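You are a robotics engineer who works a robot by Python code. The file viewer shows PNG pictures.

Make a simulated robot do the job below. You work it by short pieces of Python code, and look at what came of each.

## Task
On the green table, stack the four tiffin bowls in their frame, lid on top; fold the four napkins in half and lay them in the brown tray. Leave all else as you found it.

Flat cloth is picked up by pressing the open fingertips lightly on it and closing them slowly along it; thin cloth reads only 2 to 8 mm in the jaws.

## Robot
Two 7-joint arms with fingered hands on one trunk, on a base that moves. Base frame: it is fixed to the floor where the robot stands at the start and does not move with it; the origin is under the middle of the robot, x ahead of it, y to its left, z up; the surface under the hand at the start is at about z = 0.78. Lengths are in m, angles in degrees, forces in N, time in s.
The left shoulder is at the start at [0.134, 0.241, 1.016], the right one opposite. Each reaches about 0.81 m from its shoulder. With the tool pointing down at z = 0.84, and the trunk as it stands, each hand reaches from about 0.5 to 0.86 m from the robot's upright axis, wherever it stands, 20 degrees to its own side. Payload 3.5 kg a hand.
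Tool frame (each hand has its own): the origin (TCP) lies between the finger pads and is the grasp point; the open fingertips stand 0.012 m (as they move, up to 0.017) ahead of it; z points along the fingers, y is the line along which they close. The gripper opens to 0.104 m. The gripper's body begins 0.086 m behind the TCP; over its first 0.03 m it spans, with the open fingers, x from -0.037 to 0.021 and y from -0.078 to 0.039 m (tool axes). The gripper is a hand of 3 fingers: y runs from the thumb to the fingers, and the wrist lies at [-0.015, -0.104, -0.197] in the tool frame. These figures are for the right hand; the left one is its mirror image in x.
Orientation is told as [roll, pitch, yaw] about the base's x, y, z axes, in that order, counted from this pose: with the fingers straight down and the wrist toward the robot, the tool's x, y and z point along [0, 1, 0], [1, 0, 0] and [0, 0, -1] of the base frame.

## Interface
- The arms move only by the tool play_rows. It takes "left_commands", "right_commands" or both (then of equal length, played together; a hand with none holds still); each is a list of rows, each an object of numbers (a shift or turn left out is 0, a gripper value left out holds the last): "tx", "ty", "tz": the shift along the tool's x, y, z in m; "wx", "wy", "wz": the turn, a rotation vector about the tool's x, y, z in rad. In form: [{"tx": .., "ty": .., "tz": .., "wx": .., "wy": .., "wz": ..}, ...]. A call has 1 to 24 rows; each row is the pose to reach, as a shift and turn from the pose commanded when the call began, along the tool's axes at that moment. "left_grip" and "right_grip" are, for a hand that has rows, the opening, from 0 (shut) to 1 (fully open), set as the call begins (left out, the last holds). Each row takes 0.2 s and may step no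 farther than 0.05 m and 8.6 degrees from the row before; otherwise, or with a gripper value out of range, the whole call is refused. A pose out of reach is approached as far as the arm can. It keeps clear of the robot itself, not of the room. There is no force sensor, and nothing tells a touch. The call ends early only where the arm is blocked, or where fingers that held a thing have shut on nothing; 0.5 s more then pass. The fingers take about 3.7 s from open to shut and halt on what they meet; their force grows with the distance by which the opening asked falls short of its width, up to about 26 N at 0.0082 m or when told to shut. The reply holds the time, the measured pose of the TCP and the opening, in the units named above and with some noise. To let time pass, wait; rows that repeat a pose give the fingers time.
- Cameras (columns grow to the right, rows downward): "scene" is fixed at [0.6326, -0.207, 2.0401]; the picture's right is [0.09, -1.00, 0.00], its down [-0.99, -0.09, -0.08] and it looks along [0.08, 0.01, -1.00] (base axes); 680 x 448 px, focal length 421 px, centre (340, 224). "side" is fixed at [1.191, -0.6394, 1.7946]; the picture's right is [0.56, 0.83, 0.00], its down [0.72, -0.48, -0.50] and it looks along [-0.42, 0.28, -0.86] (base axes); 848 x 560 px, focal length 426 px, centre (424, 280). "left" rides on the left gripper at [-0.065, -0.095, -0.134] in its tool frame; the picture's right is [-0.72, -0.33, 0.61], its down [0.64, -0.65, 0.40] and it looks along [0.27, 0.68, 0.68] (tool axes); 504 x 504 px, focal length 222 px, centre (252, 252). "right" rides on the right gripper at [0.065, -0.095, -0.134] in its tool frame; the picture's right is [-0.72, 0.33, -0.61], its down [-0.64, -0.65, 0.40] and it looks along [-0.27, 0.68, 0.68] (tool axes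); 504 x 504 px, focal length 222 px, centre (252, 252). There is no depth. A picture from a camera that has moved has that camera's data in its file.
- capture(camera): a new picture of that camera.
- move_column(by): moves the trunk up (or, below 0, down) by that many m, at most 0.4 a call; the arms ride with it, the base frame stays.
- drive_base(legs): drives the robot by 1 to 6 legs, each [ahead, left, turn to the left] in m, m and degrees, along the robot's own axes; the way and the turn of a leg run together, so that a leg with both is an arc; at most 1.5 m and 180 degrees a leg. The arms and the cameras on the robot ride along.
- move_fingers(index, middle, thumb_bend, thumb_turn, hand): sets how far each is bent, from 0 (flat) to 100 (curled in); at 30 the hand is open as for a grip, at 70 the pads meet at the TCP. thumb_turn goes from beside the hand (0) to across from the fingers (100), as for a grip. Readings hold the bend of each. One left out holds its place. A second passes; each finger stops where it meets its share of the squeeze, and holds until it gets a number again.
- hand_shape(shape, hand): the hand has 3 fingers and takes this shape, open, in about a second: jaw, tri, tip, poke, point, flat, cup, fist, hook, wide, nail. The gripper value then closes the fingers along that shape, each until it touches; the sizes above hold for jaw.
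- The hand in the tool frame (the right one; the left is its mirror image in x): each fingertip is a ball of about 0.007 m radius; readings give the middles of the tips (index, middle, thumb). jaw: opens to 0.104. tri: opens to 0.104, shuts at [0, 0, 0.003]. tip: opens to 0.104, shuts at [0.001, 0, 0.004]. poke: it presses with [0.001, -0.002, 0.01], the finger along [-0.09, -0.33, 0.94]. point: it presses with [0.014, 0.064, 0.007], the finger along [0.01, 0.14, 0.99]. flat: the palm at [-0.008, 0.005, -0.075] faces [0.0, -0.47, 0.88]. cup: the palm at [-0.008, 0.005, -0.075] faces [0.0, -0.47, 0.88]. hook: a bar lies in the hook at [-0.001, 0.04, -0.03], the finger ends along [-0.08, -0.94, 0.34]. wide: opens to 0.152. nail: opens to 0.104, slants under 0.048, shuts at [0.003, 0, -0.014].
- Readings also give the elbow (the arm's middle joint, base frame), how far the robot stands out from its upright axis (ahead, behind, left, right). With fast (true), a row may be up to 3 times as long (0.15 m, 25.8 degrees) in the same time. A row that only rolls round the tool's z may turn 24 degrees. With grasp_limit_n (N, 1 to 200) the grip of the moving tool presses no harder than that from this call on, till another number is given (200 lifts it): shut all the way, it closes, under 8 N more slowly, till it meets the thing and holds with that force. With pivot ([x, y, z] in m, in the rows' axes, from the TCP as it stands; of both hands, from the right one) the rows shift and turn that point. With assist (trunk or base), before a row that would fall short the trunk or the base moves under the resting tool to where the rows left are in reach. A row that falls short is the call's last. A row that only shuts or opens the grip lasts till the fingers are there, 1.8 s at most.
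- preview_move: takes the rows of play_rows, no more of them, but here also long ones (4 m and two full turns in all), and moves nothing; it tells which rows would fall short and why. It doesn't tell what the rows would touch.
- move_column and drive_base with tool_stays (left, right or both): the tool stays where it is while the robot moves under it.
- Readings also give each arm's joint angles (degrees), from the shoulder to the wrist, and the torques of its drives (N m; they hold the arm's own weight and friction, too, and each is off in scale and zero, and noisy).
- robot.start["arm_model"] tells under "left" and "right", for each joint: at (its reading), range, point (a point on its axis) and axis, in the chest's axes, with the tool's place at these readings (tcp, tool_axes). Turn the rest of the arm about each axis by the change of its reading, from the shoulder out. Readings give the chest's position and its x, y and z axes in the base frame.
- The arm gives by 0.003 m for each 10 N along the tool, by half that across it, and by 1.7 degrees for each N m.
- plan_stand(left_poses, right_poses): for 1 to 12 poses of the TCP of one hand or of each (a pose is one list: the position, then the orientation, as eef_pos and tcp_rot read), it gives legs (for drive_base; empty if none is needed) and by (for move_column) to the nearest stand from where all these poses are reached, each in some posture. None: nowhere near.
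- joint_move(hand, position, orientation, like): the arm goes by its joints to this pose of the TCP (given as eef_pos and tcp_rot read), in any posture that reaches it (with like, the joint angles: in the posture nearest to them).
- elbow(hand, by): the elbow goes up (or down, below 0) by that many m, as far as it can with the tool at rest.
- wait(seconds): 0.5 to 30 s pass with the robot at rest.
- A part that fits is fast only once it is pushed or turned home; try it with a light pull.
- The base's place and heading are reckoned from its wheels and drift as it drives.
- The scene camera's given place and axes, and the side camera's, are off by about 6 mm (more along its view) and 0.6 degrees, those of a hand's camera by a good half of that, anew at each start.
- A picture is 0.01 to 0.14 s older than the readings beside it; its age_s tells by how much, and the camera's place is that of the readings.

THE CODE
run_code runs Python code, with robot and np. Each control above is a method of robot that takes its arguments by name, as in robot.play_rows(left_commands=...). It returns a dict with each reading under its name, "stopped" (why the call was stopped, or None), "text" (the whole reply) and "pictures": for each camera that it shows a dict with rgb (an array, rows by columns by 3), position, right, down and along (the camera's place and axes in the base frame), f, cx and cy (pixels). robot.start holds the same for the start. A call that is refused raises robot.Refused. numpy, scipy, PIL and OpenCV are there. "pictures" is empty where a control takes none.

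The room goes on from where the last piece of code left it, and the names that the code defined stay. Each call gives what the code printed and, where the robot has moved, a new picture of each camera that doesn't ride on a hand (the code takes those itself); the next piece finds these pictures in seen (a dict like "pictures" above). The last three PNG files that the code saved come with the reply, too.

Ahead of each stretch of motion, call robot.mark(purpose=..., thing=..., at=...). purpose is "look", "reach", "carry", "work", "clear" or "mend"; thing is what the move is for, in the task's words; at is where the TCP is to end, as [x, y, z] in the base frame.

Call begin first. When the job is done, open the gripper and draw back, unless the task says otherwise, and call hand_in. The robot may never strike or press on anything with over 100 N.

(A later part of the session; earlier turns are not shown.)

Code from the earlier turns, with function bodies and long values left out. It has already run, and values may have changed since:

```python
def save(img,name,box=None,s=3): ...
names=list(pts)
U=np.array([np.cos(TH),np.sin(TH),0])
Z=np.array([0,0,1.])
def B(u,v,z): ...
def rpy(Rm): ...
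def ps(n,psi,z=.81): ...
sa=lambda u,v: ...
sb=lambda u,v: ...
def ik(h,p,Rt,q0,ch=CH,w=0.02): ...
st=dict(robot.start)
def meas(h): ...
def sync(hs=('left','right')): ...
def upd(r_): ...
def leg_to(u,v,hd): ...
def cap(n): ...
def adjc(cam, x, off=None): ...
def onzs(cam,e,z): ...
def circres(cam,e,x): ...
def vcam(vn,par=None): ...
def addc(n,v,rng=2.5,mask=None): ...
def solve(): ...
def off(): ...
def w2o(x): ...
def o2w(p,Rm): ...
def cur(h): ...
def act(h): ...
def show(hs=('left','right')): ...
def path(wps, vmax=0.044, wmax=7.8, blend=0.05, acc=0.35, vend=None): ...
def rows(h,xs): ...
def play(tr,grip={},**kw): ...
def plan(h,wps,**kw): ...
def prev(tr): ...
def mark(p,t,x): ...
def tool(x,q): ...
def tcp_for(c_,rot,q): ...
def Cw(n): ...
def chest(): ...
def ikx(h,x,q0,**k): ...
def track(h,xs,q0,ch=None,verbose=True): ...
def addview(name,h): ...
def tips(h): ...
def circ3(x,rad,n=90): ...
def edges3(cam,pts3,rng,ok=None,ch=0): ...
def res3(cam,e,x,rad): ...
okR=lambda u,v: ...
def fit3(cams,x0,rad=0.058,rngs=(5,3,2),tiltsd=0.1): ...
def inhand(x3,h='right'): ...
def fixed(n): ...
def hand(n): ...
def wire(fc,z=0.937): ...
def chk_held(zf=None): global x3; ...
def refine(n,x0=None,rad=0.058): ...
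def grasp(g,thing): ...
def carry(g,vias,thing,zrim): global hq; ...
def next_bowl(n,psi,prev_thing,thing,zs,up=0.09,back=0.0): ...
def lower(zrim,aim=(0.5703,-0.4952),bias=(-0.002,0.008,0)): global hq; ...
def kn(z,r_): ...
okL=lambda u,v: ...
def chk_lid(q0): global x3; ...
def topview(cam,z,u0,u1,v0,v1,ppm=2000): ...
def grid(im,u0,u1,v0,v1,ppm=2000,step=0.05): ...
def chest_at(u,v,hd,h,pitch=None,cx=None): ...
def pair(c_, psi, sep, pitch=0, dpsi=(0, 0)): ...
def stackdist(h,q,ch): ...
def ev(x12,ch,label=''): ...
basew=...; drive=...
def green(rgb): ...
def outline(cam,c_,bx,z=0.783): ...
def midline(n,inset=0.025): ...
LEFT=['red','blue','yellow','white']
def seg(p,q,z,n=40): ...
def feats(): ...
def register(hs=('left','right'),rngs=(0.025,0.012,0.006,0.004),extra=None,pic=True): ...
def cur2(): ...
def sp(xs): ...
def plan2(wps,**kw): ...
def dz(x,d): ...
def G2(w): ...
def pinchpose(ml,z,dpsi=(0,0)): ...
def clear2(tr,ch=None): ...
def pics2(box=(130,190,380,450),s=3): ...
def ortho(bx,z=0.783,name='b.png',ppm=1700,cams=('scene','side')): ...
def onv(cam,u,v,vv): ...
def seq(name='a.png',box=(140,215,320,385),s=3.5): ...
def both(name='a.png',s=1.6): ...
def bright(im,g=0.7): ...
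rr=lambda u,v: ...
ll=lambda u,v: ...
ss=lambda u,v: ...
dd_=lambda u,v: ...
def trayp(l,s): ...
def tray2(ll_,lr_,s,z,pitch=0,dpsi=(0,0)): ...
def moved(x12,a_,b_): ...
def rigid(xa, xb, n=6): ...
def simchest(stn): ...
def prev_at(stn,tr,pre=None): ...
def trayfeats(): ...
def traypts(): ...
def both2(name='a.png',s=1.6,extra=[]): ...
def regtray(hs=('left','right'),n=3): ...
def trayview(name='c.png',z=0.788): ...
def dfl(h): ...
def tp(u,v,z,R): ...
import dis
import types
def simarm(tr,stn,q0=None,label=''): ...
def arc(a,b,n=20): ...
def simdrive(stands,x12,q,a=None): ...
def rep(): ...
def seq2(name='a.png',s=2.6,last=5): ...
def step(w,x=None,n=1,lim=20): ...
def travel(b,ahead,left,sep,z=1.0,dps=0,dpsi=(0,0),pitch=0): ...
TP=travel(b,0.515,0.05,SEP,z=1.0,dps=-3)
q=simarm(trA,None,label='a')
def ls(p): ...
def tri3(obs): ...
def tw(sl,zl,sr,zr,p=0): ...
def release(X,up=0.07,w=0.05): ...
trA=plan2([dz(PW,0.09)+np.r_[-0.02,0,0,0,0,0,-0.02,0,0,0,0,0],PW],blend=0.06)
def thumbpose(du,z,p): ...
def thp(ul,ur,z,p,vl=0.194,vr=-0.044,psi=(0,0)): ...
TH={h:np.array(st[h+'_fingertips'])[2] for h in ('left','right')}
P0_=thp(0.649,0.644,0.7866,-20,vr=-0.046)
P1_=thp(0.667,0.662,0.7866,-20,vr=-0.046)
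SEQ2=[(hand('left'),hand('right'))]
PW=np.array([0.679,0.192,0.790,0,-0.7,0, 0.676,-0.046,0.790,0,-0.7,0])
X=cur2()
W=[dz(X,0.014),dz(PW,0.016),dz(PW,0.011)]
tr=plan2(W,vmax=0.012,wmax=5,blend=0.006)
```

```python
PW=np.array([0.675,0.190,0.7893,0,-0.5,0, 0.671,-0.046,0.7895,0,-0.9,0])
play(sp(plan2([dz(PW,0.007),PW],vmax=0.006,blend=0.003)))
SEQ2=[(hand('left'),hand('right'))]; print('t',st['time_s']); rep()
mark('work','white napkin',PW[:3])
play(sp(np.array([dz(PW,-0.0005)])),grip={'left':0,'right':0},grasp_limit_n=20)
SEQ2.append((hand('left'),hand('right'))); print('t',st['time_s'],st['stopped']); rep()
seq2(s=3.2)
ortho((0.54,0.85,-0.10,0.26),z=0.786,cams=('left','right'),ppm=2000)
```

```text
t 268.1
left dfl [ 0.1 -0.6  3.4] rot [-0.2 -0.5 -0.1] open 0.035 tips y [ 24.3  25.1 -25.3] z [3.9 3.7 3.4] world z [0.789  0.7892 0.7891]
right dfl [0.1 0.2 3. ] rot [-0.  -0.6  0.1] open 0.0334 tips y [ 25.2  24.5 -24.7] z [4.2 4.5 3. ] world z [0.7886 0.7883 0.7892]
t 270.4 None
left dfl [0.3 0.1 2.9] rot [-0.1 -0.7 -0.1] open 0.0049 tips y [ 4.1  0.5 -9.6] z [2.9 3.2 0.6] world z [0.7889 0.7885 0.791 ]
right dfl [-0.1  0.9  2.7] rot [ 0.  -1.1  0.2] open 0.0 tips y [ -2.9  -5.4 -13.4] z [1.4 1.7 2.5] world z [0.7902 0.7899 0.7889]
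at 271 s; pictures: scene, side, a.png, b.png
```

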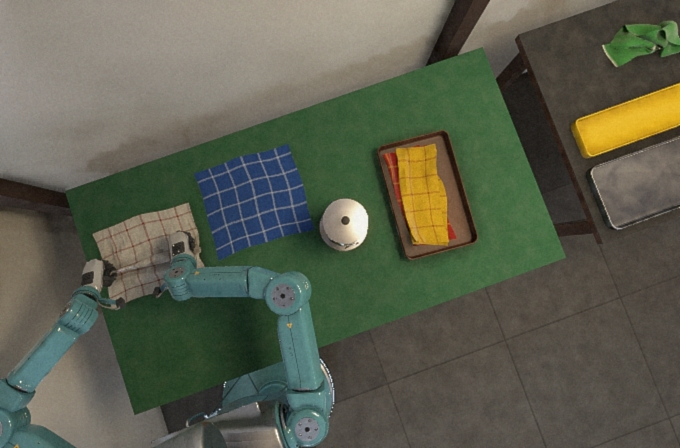

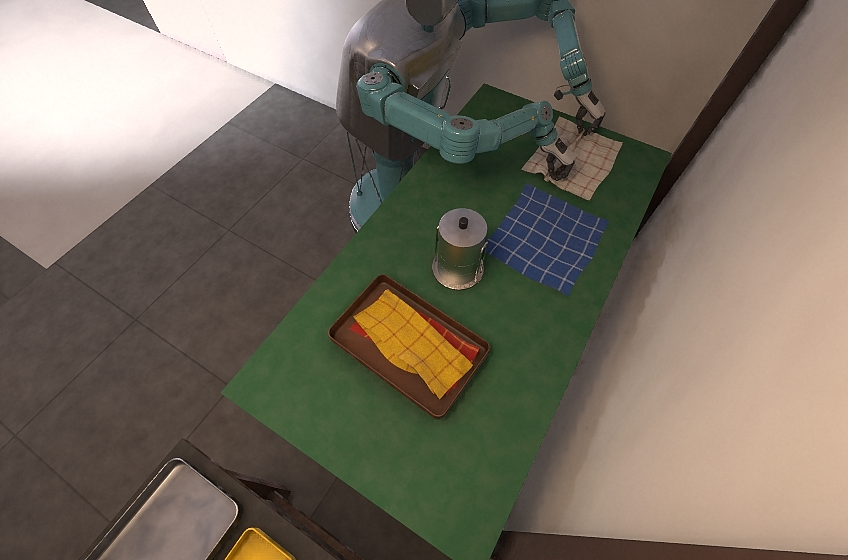

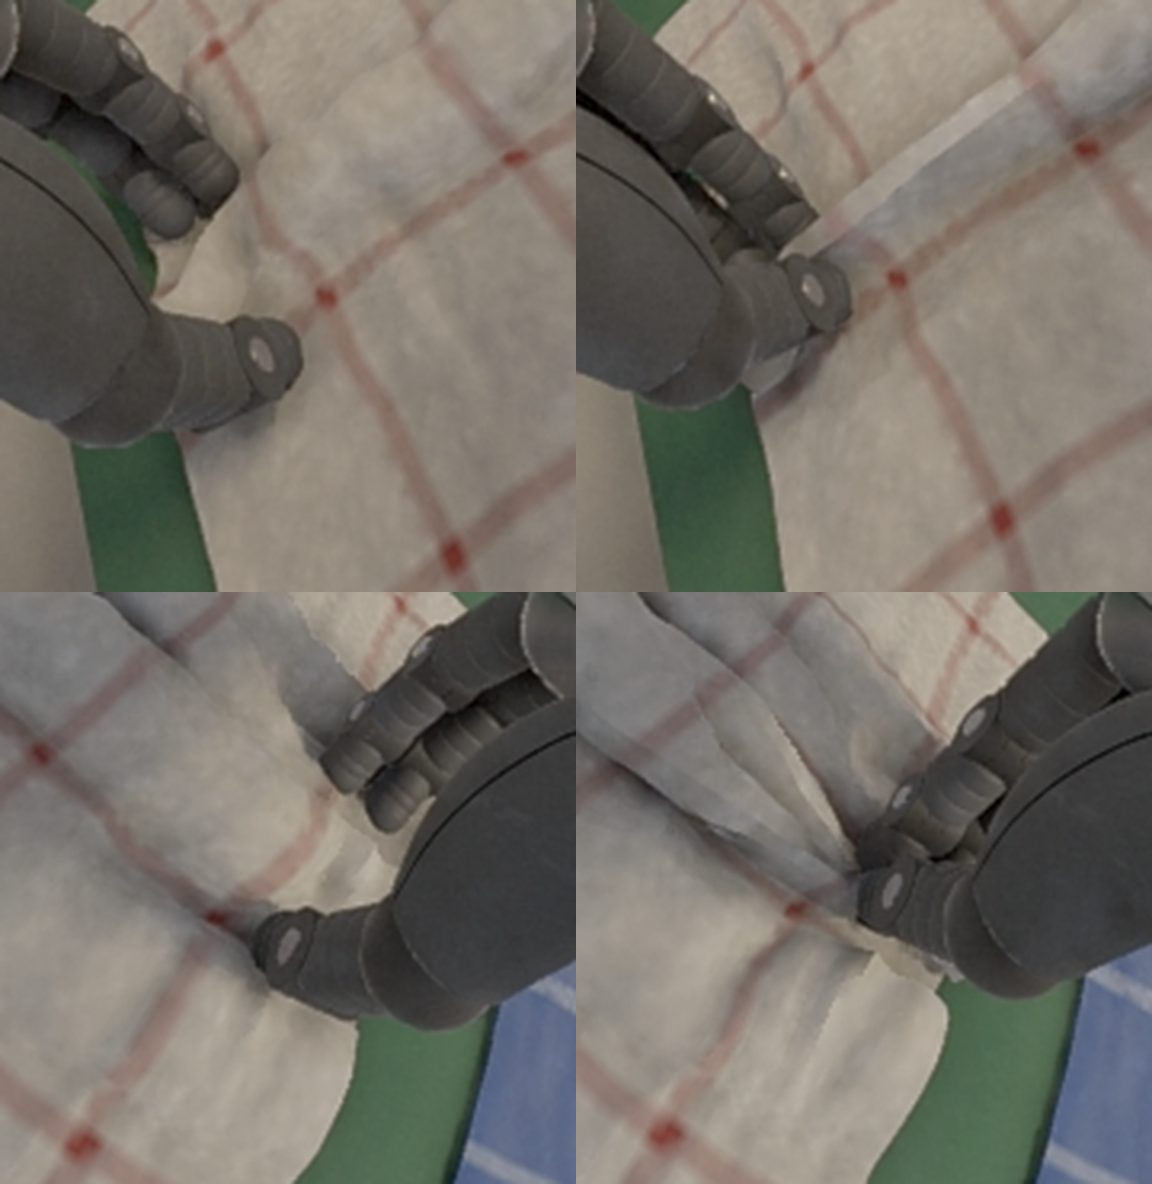

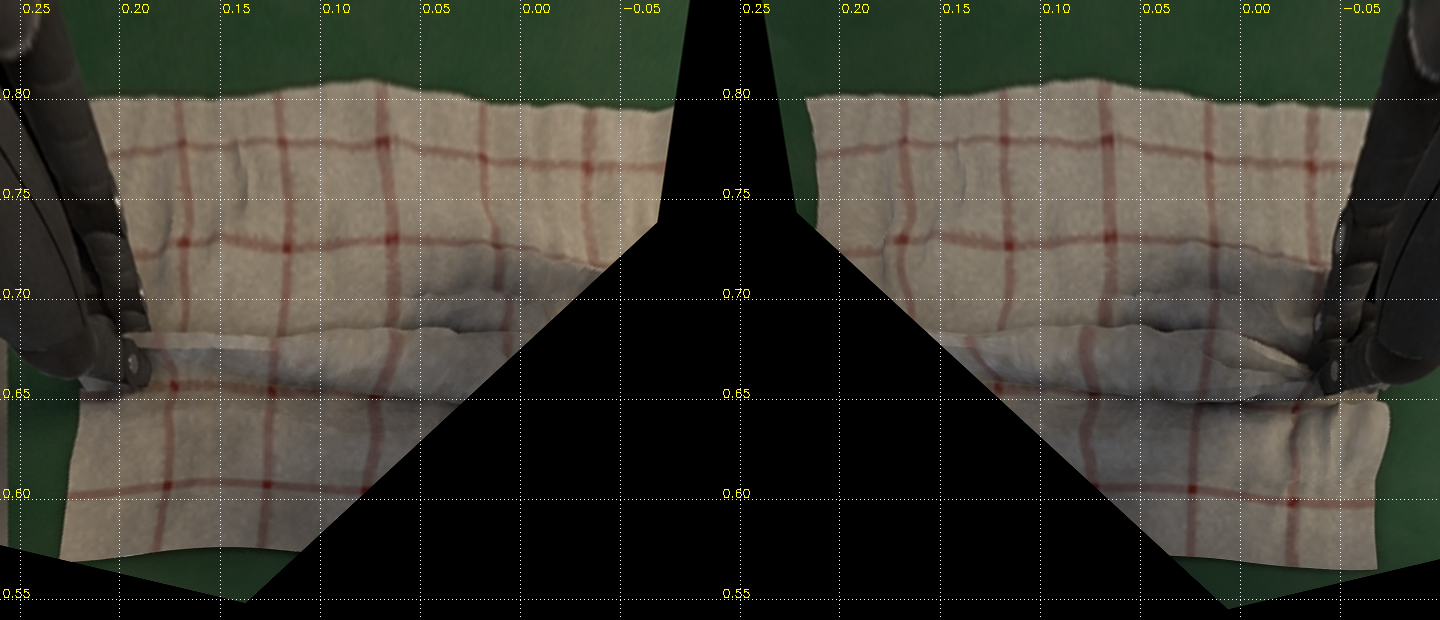

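```python
X=cur2()
mark('carry','white napkin',X[:3]+[0,0,0.04])
play(sp(plan2([dz(X,0.04)],vmax=0.01)))
SEQ2.append((hand('left'),hand('right'))); print('t',st['time_s'],st['stopped']); rep()
seq2(s=3.2,last=2)
both('b.png')
```

```text
t 272.7 None
left dfl [ 0.  -0.2  0.4] rot [-0.2 -0.4  0. ] open 0.0008 tips y [ 3.7 -1.8 -9.2] z [2.2 1.9 0.6] world z [0.827  0.8272 0.8285]
right dfl [ 0.2 -0.   0.4] rot [-0.1 -1.   0.1] open 0.0 tips y [ -2.9  -4.  -10.8] z [1.4 2.4 2.2] world z [0.8279 0.827  0.827 ]
at 273 s; pictures: scene, side, a.png, b.png
```

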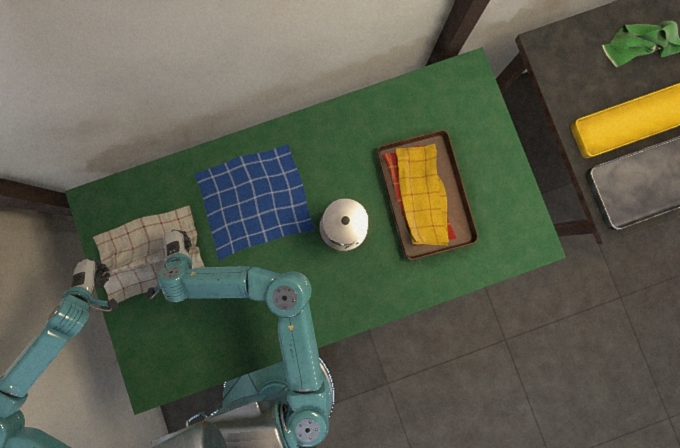

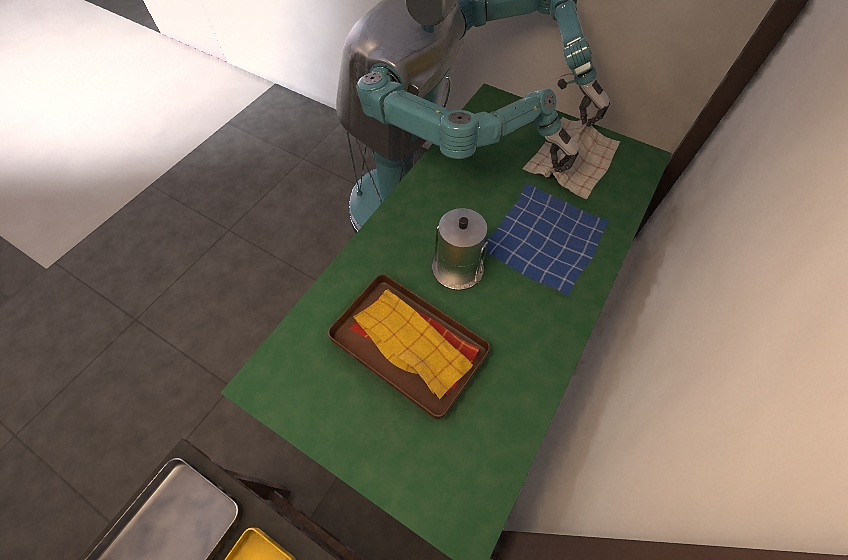

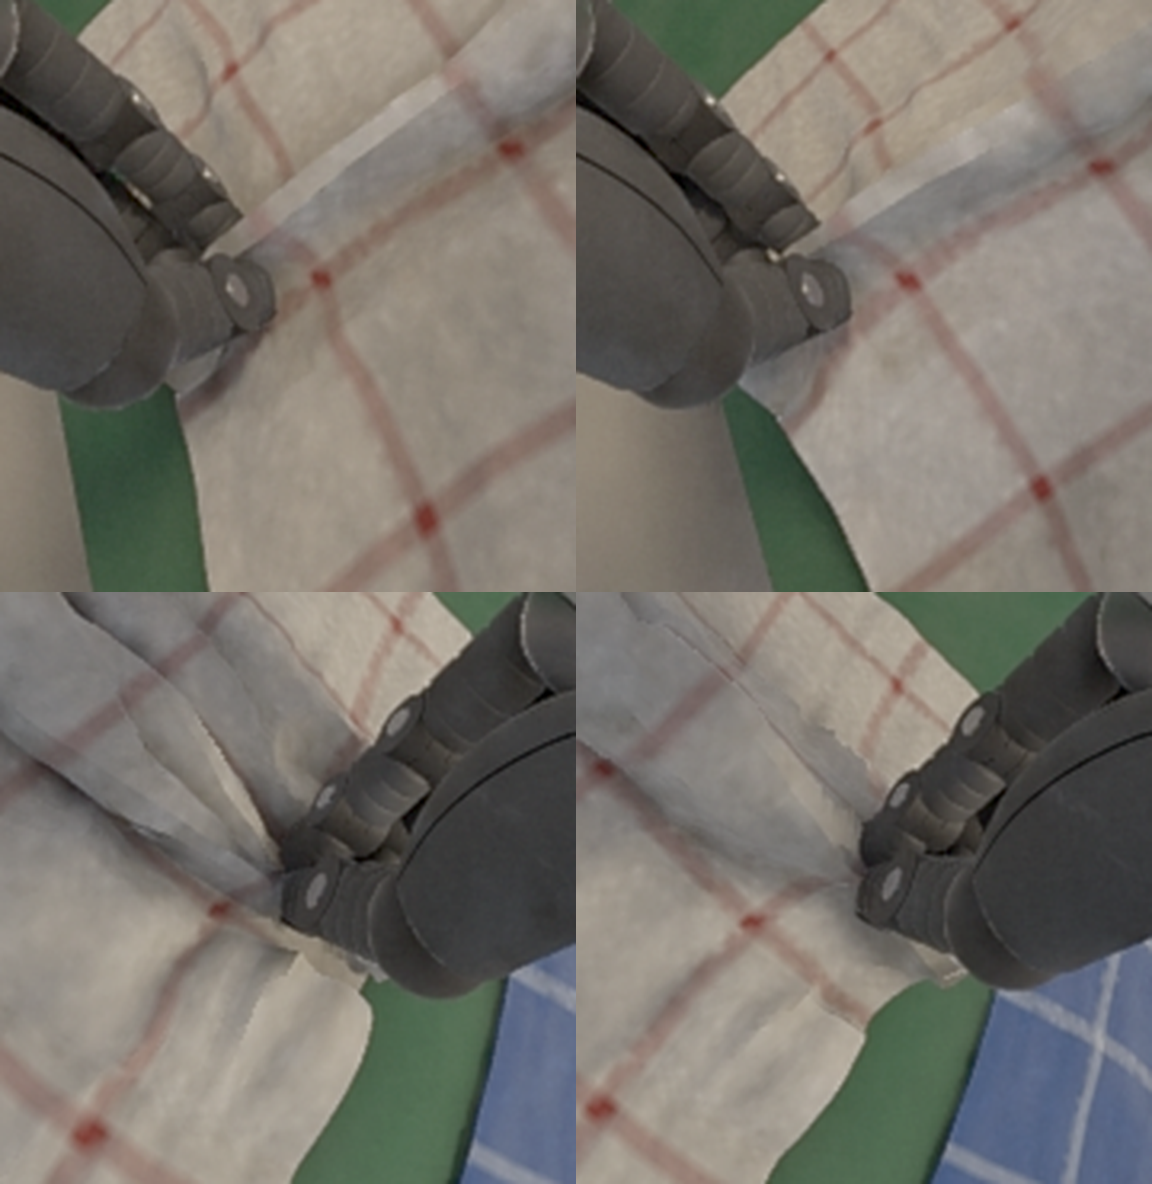

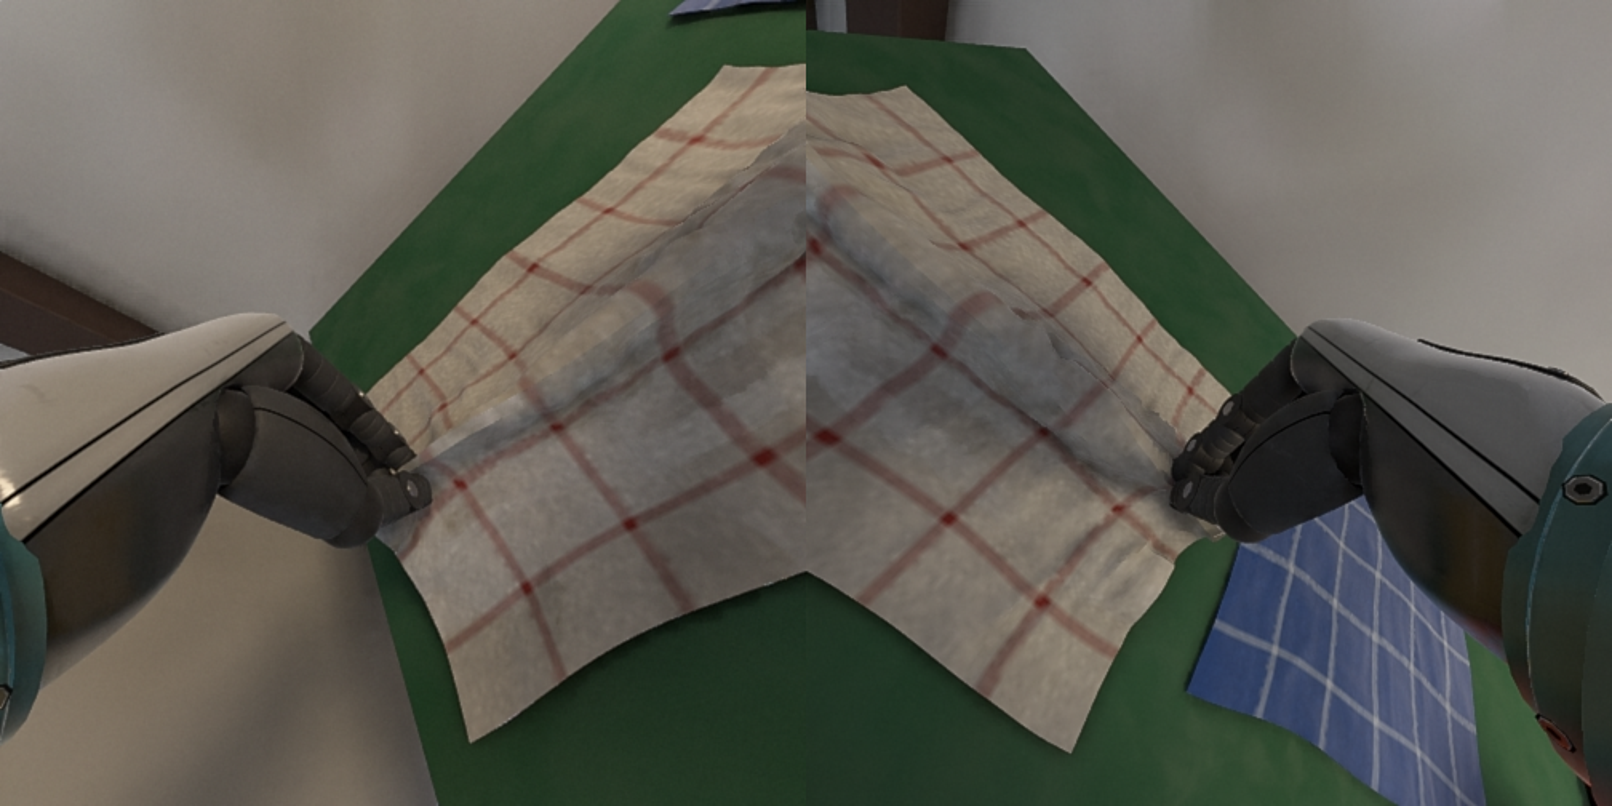

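```python
X=cur2(); SEP=np.hypot(*(X[:2]-X[6:8])); print(SEP)
b=basew(); ST=np.array([-0.005,-1.03,33.])
TP=travel(b,0.505,0.045,SEP,z=1.01,dps=-1)
mid=dz(X,0.10); mid[0]-=0.02; mid[6]-=0.02
trA=plan2([mid,TP],vmax=0.025,blend=0.05)
q=simarm(trA,None,label='a')
for vias in [[],[(-0.09,-0.40,10)]]:
    simdrive(vias+[ST],TP,q)
mark('carry','white napkin',np.r_[trayp(0,0),0.82])
play(sp(trA)); print(st['stopped']); show()
both('a.png')
```

```text
0.23603389587091092
Traceback (most recent call last):
  File "code134", line 3, in <module>
    b=basew(); ST=np.array([-0.005,-1.03,33.])
  File "code41", line 12, in basew
    return np.r_[T(pw)[:2],np.degrees(hd+o[2]-TH)]
                                      ~~~~~~~^~~
TypeError: unsupported operand type(s) for -: 'float' and 'dict'
at 273 s; pictures: none, as the robot has not moved
```

```python
THB=TH
e=np.array(B(1,0,0))-np.array(B(0,0,0)); TH=np.arctan2(e[1],e[0]); print(np.degrees(TH))
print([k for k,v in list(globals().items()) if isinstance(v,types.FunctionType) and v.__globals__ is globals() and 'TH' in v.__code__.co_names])
print(basew())
```

```text
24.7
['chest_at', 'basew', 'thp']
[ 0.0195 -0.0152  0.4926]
at 273 s; pictures: none, as the robot has not moved
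```

```python
b=basew(); ST=np.array([-0.005,-1.03,33.])
TP=travel(b,0.505,0.045,SEP,z=1.01,dps=-1)
mid=dz(X,0.10); mid[0]-=0.02; mid[6]-=0.02
trA=plan2([mid,TP],vmax=0.025,blend=0.05)
q=simarm(trA,None,label='a')
for vias in [[],[(-0.09,-0.40,10)]]:
    simdrive(vias+[ST],TP,q)
mark('carry','white napkin',np.r_[trayp(0,0),0.82])
play(sp(trA)); print(st['stopped']); show()
both('a.png')
```

```text
a left q [145.  47. -91. 121.  89. -88.  74.] err 0.0 marg [25. 66. 43. 23. 75. 27. 98.] stack 0.512 elbow [0.362 0.411 1.152] vmax 0.412
a right q [139.  29. -84. 115.  86. -95.  86.] err 0.0 marg [31. 40. 47. 29. 78. 20. 86.] stack 0.103 elbow [ 0.412 -0.39   1.16 ] vmax -0.334
 drive left stack 0.125 elbow vmax 0.411
 drive right stack 0.029 elbow vmax -0.390
 base umax 0.019 cloth line to stack axis 0.126
 drive left stack 0.132 elbow vmax 0.411
 drive right stack 0.050 elbow vmax -0.390
 base umax 0.019 cloth line to stack axis 0.152
None
left act [ 0.5249  0.1515  1.0102  0.1    -0.3    -0.494 ] cmd [0.5251 0.1522 1.01  ] open 0.0008 q [145.3, 46.6, -91.9, 121.4, 88.7, -87.7, 73.9]
right act [ 0.523  -0.0843  1.0103  0.2    -0.2    -0.594 ] cmd [ 0.523  -0.0839  1.01  ] open 0.0 q [139.7, 29.1, -85.0, 115.2, 86.0, -94.6, 86.8]
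t 275.7 chest [0.1544, 0.0399, 1.0235] [0.8637, 0.3916, -0.3173]
at 277 s; pictures: scene, side, a.png
```

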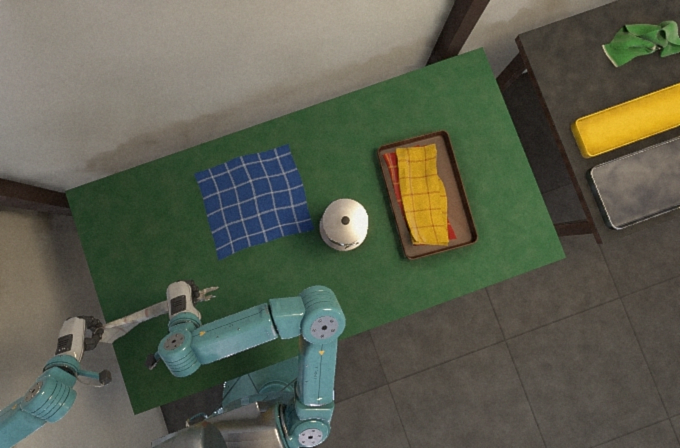

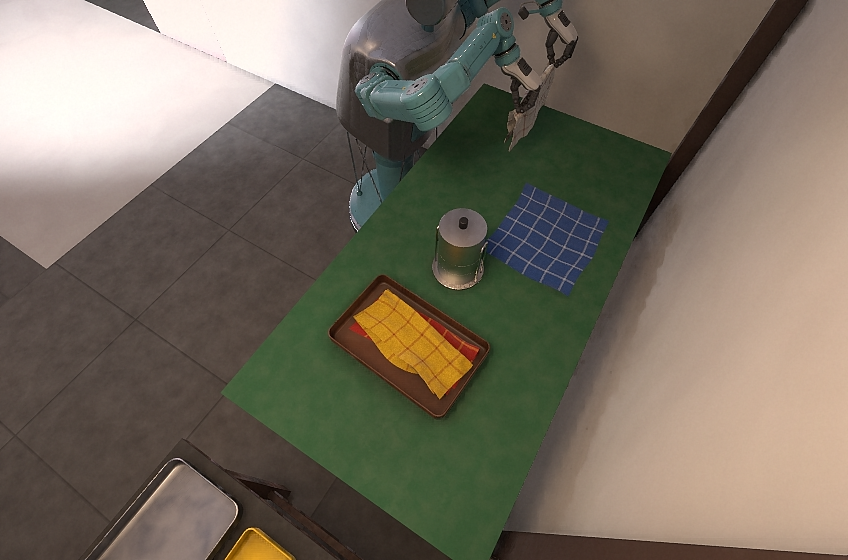

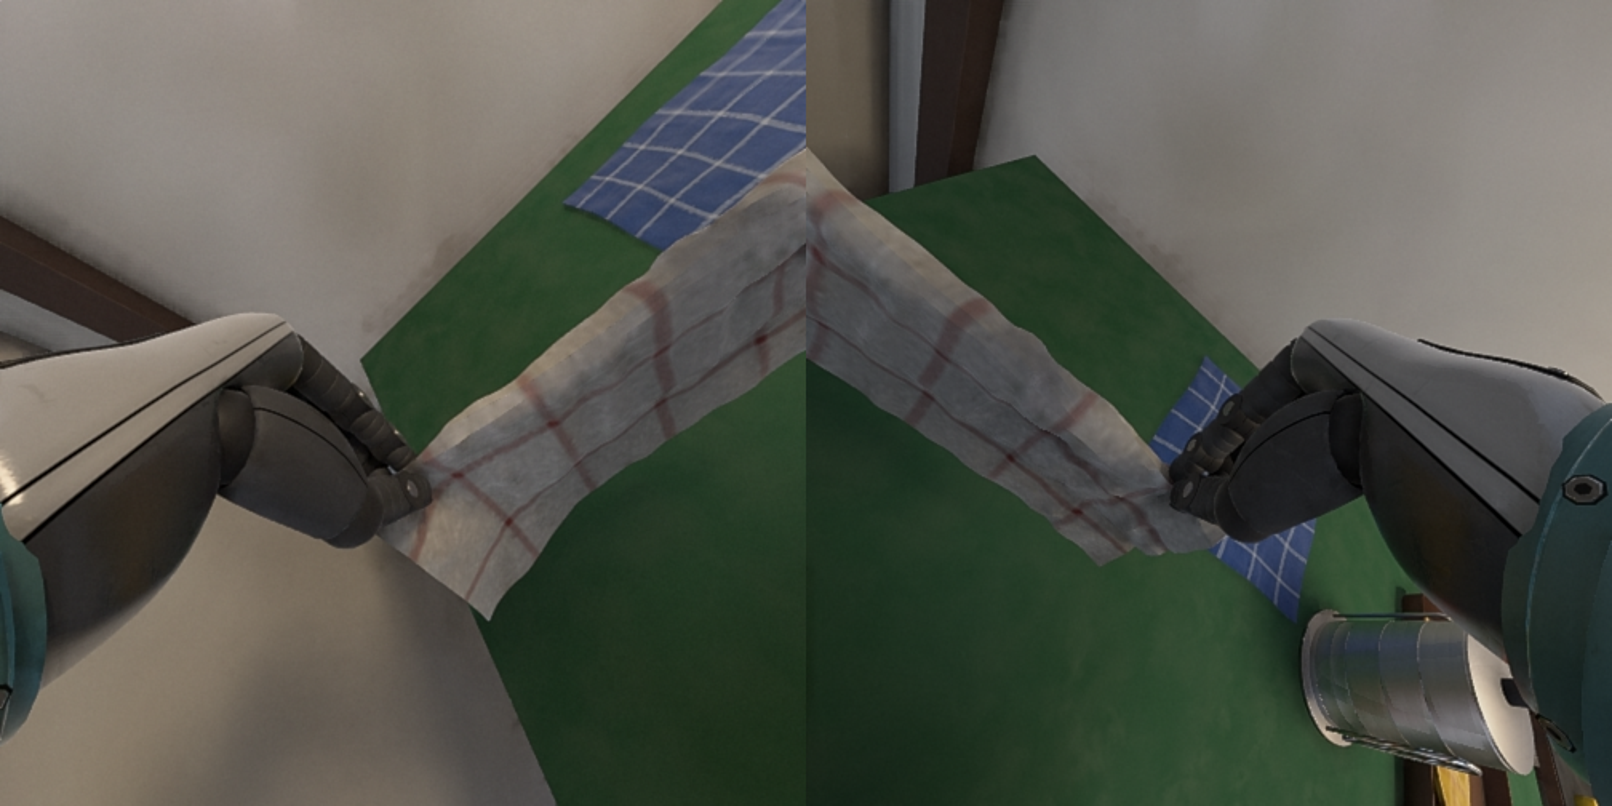

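```python
LEFT.remove('white')
q={h:st[h+'_joint angles'] for h in ('left','right')}
V=(-0.11,-0.42,12)
simdrive([V,ST],cur2(),q)
drive([V,ST]); print(st['stopped'])
register(pic=False,rngs=(0.035,0.03,0.025,0.02,0.012))
regtray(hs=('right',),n=3); regtray(hs=('right',),n=3)
show(); print(basew())
both2('a.png')
```

```text
Traceback (most recent call last):
  File "code86", line 29, in simdrive
    sd=[stackdist(h,q[h],simchest(s)) for s in S]
                         ~~~~~~~~^^^
  File "code60", line 23, in simchest
    cp,ca=chest_at(*stn,0); o=off(); Rz=rv(Z,-o[2]); return Rz@(cp-PIV-[o[0],o[1],0])+PIV,Rz@ca
          ~~~~~~~~^^^^^^^^
  File "code39", line 6, in chest_at
    return B(u,v,0)+Rz@np.array([cx,0,1.0224+h]),Rz@rv([0,1,0],pt)
           ~^^^^^^^
  File "code5", line 4, in B
    def B(u,v,z): return u*U+v*V+z*Z
                             ~^~
TypeError: can't multiply sequence by non-int of type 'numpy.float64'
at 277 s; pictures: none, as the robot has not moved
```

```python
V=np.cross(Z,U); print(U,V,Z)
used=set()
for k,v_ in list(globals().items()):
    if isinstance(v_,types.FunctionType) and v_.__globals__ is globals():
        def names(co):
            s_=set(i.argval for i in dis.get_instructions(co) if i.opname=='LOAD_GLOBAL')
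            for c2 in co.co_consts:
                if hasattr(c2,'co_code'): s_|=names(c2)
            return s_
        used|={(n_,k) for n_ in names(v_.__code__) if len(n_)<=2 and n_ not in ('np','st','T','B','rv','fk','sp')}
print(sorted(used))
VIA=(-0.11,-0.42,12)
print(basew()); simdrive([VIA,ST],cur2(),q)
```

```text
[0.9085 0.4179 0.    ] [-0.4179  0.9085  0.    ] [0. 0. 1.]
[('AM', 'clear2'), ('AM', 'fk'), ('AM', 'ik'), ('AM', 'simarm'), ('AM', 'track'), ('Cw', 'next_bowl'), ('Cw', 'refine'), ('D', 'A2'), ('D', 'cc'), ('D', 'd'), ('D2', 'A2'), ('D2', 'sa'), ('GQ', 'next_bowl'), ('HM', 'okR'), ('HM', 'register'), ('L', 'A2'), ('L', 'l'), ('L2', 'A2'), ('LL', 'tw'), ('LR', 'tw'), ('R', 'A2'), ('R0', 'ori'), ('R0', 'rpy'), ('R2', 'A2'), ('RT', 'o2w'), ('RT', 'w2o'), ('S', 'A2'), ('S2', 'A2'), ('S2', 'sb'), ('TC', 'ls'), ('TC', 'trayp'), ('TH', 'basew'), ('TH', 'chest_at'), ('TH', 'thp'), ('TL', 'ls'), ('TL', 'trayfeats'), ('TL', 'trayp'), ('TS', 'ls'), ('TS', 'release'), ('TS', 'trayfeats'), ('TS', 'trayp'), ('U', 'B'), ('U', 'T'), ('U', 'topview'), ('V', 'B'), ('V', 'T'), ('V', 'onv'), ('V', 'topview'), ('Z', 'B'), ('Z', 'adjc'), ('Z', 'basew'), ('Z', 'chest_at'), ('Z', 'inhand'), ('Z', 'leg'), ('Z', 'lower'), ('Z', 'moved'), ('Z', 'o2w'), ('Z', 'simchest'), ('Z', 'topview'), ('Z', 'w2o'), ('cD', 'dd_'), ('cL', 'll'), ('cR', 'rr'), ('cS', 'ss'), ('hq', 'carry'), ('hq', 'chk_held'), ('hq', 'lower'), ('id', 'A2'), ('ik', 'chk'), ('ik', 'ev'), ('ik', 'ikx'), ('ls', 'tri3'), ('qL', 'chk'), ('qR', 'chk'), ('tb', 'ps'), ('th', 'thumbpose'), ('x3', 'chk_held'), ('x3', 'chk_lid'), ('x3', 'lower')]
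[ 0.0192 -0.0153  0.4926]
 drive left stack 0.138 elbow vmax 0.410
 drive right stack 0.063 elbow vmax -0.392
 base umax 0.019 cloth line to stack axis 0.166
at 277 s; pictures: none, as the robot has not moved
```

```python
drive([VIA,ST]); print(st['stopped'])
register(pic=False,rngs=(0.035,0.03,0.025,0.02,0.012))
regtray(hs=('right',),n=3); regtray(hs=('right',),n=3)
show(); print(basew())
both2('a.png')
```

```text
legs [[-0.173, -0.389, 11.507], [-0.137, -0.607, 21.0]] base [-0.0024 -1.0068 32.8816]
None
offset [-0.016  -0.0094  0.0125] change [ 0.0073 -0.0195 -0.0016] n 138 med 1.0148783836601836 sd mm [0.4042 0.4799 1.3485]
offset [-0.0189 -0.0119  0.0101] change [-0.0029 -0.0025 -0.0023] n 142 med 1.3771969024183957 sd mm [0.7587 0.3056 1.5405]
offset [-0.019  -0.0118  0.01  ] change [-0.0001  0.0001 -0.0001] n 140 med 1.3842331368767051 sd mm [0.7691 0.3079 1.5417]
left act [ 0.3294 -0.6158  1.0098  0.1    -0.2    31.6734] cmd [ 0.3294 -0.6158  1.0098] open 0.0008 q [145.3, 46.7, -91.9, 121.3, 88.8, -87.8, 73.8]
right act [ 0.4532 -0.8166  1.01    0.2    -0.2    31.4734] cmd [ 0.4532 -0.8166  1.01  ] open 0.0 q [139.7, 29.0, -85.0, 115.1, 86.1, -94.7, 86.8]
t 282.7 chest [0.4948, -0.827, 1.0235] [0.5196, 0.7933, -0.3174]
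[-0.0098 -1.0265 32.649 ]
at 283 s; pictures: scene, side, a.png
```

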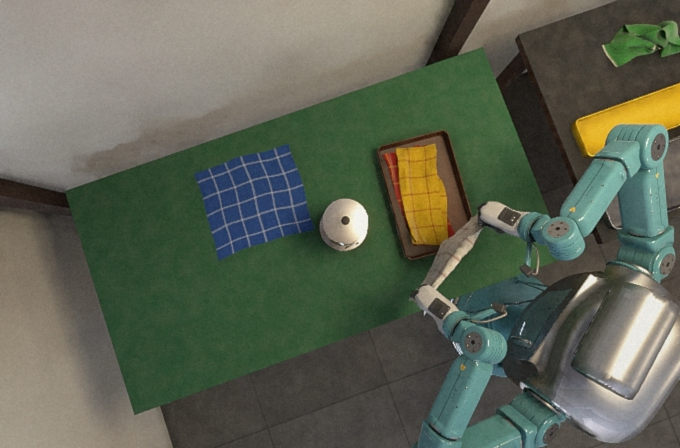

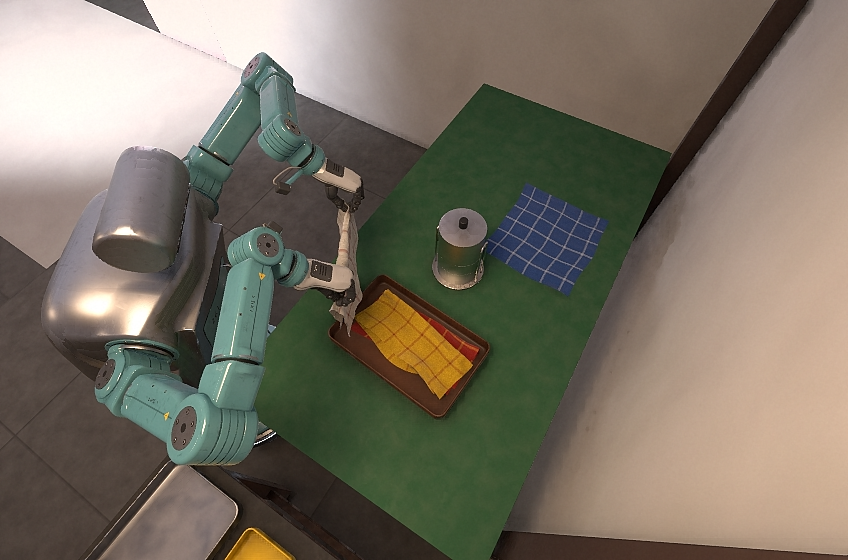

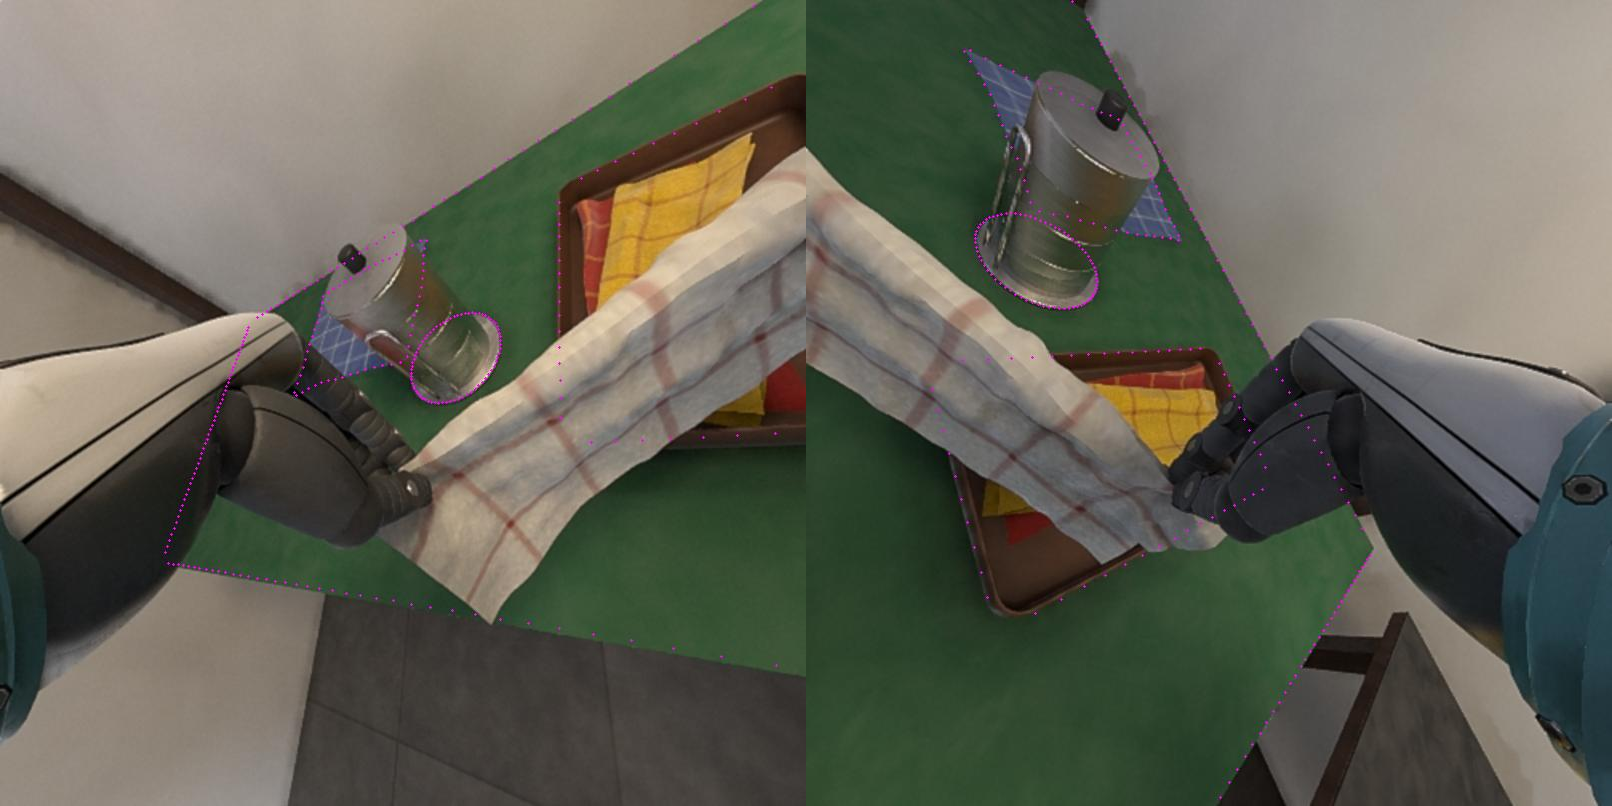

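```python
LL,LR=-0.117,0.119
A=tw(-0.06,0.975,-0.06,0.975)
trB=plan2(list(rigid(cur2(),A)),vmax=0.03)
q2=simarm(trB,None); simarm(path([A,tw(0.045,0.82,0.045,0.82)]),None,q2)
prev(sp(trB))
play(sp(trB)); print(st['stopped']); show()
CL,CR,CS,CC=hand('left'),hand('right'),fixed('side'),fixed('scene')
both('a.png')
save(CS['rgb'],'b.png',box=(310,260,510,430),s=5)
save(CC['rgb'],'c.png',box=(360,110,510,280),s=5)
```

```text
left q [ 144.  -12.  -98.   77.   98. -106.  124.] err 0.0 marg [23. 11. 49. 23. 66.  9. 48.] stack 0.154 elbow [ 0.241 -0.697  1.183] vmax -0.480
 right q [120.  34. -77.  58. 105. -78. -26.] err 0.0 marg [31. 53. 62. 29. 59. 21. 87.] stack 0.233 elbow [ 0.545 -1.137  1.075] vmax -1.133
 left q [ 130.   -1. -114.   90.   83.  -90.  130.] err 0.0 marg [26. 11. 33. 54. 67. 10. 42.] stack 0.127 elbow [ 0.25  -0.618  1.114] vmax -0.618
 right q [106.  13. -79.  33. 102. -63. -39.] err 0.0 marg [ 51.  36.  67.  31.  60.  38. 133.] stack 0.175 elbow [ 0.524 -1.028  1.008] vmax -1.028
12 rows; every row is in reach
left fingertips at the last pose, as now bent (base frame): [[0.768, -0.532, 0.972], [0.755, -0.541, 0.972], [0.769, -0.546, 0.974]]
right fingertips at the last pose, as now bent (base frame): [[0.985, -0.463, 0.973], [1.002, -0.457, 0.972], [0.995, -0.467, 0.973]]
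None
left act [ 0.4539 -0.8101  0.9752  0.1    -0.1    74.9734] cmd [ 0.4532 -0.8101  0.975 ] open 0.0 q [144.2, -12.4, -98.1, 76.5, 97.7, -106.3, 123.8]
right act [ 0.6886 -0.8307  0.975   0.     -0.1    84.8734] cmd [ 0.6883 -0.8306  0.975 ] open 0.0 q [119.2, 34.1, -76.6, 58.2, 103.9, -77.7, -26.1]
t 286.0 chest [0.4952, -0.8271, 1.0236] [0.5196, 0.7932, -0.3175]
at 288 s; pictures: scene, side, a.png, b.png, c.png
```

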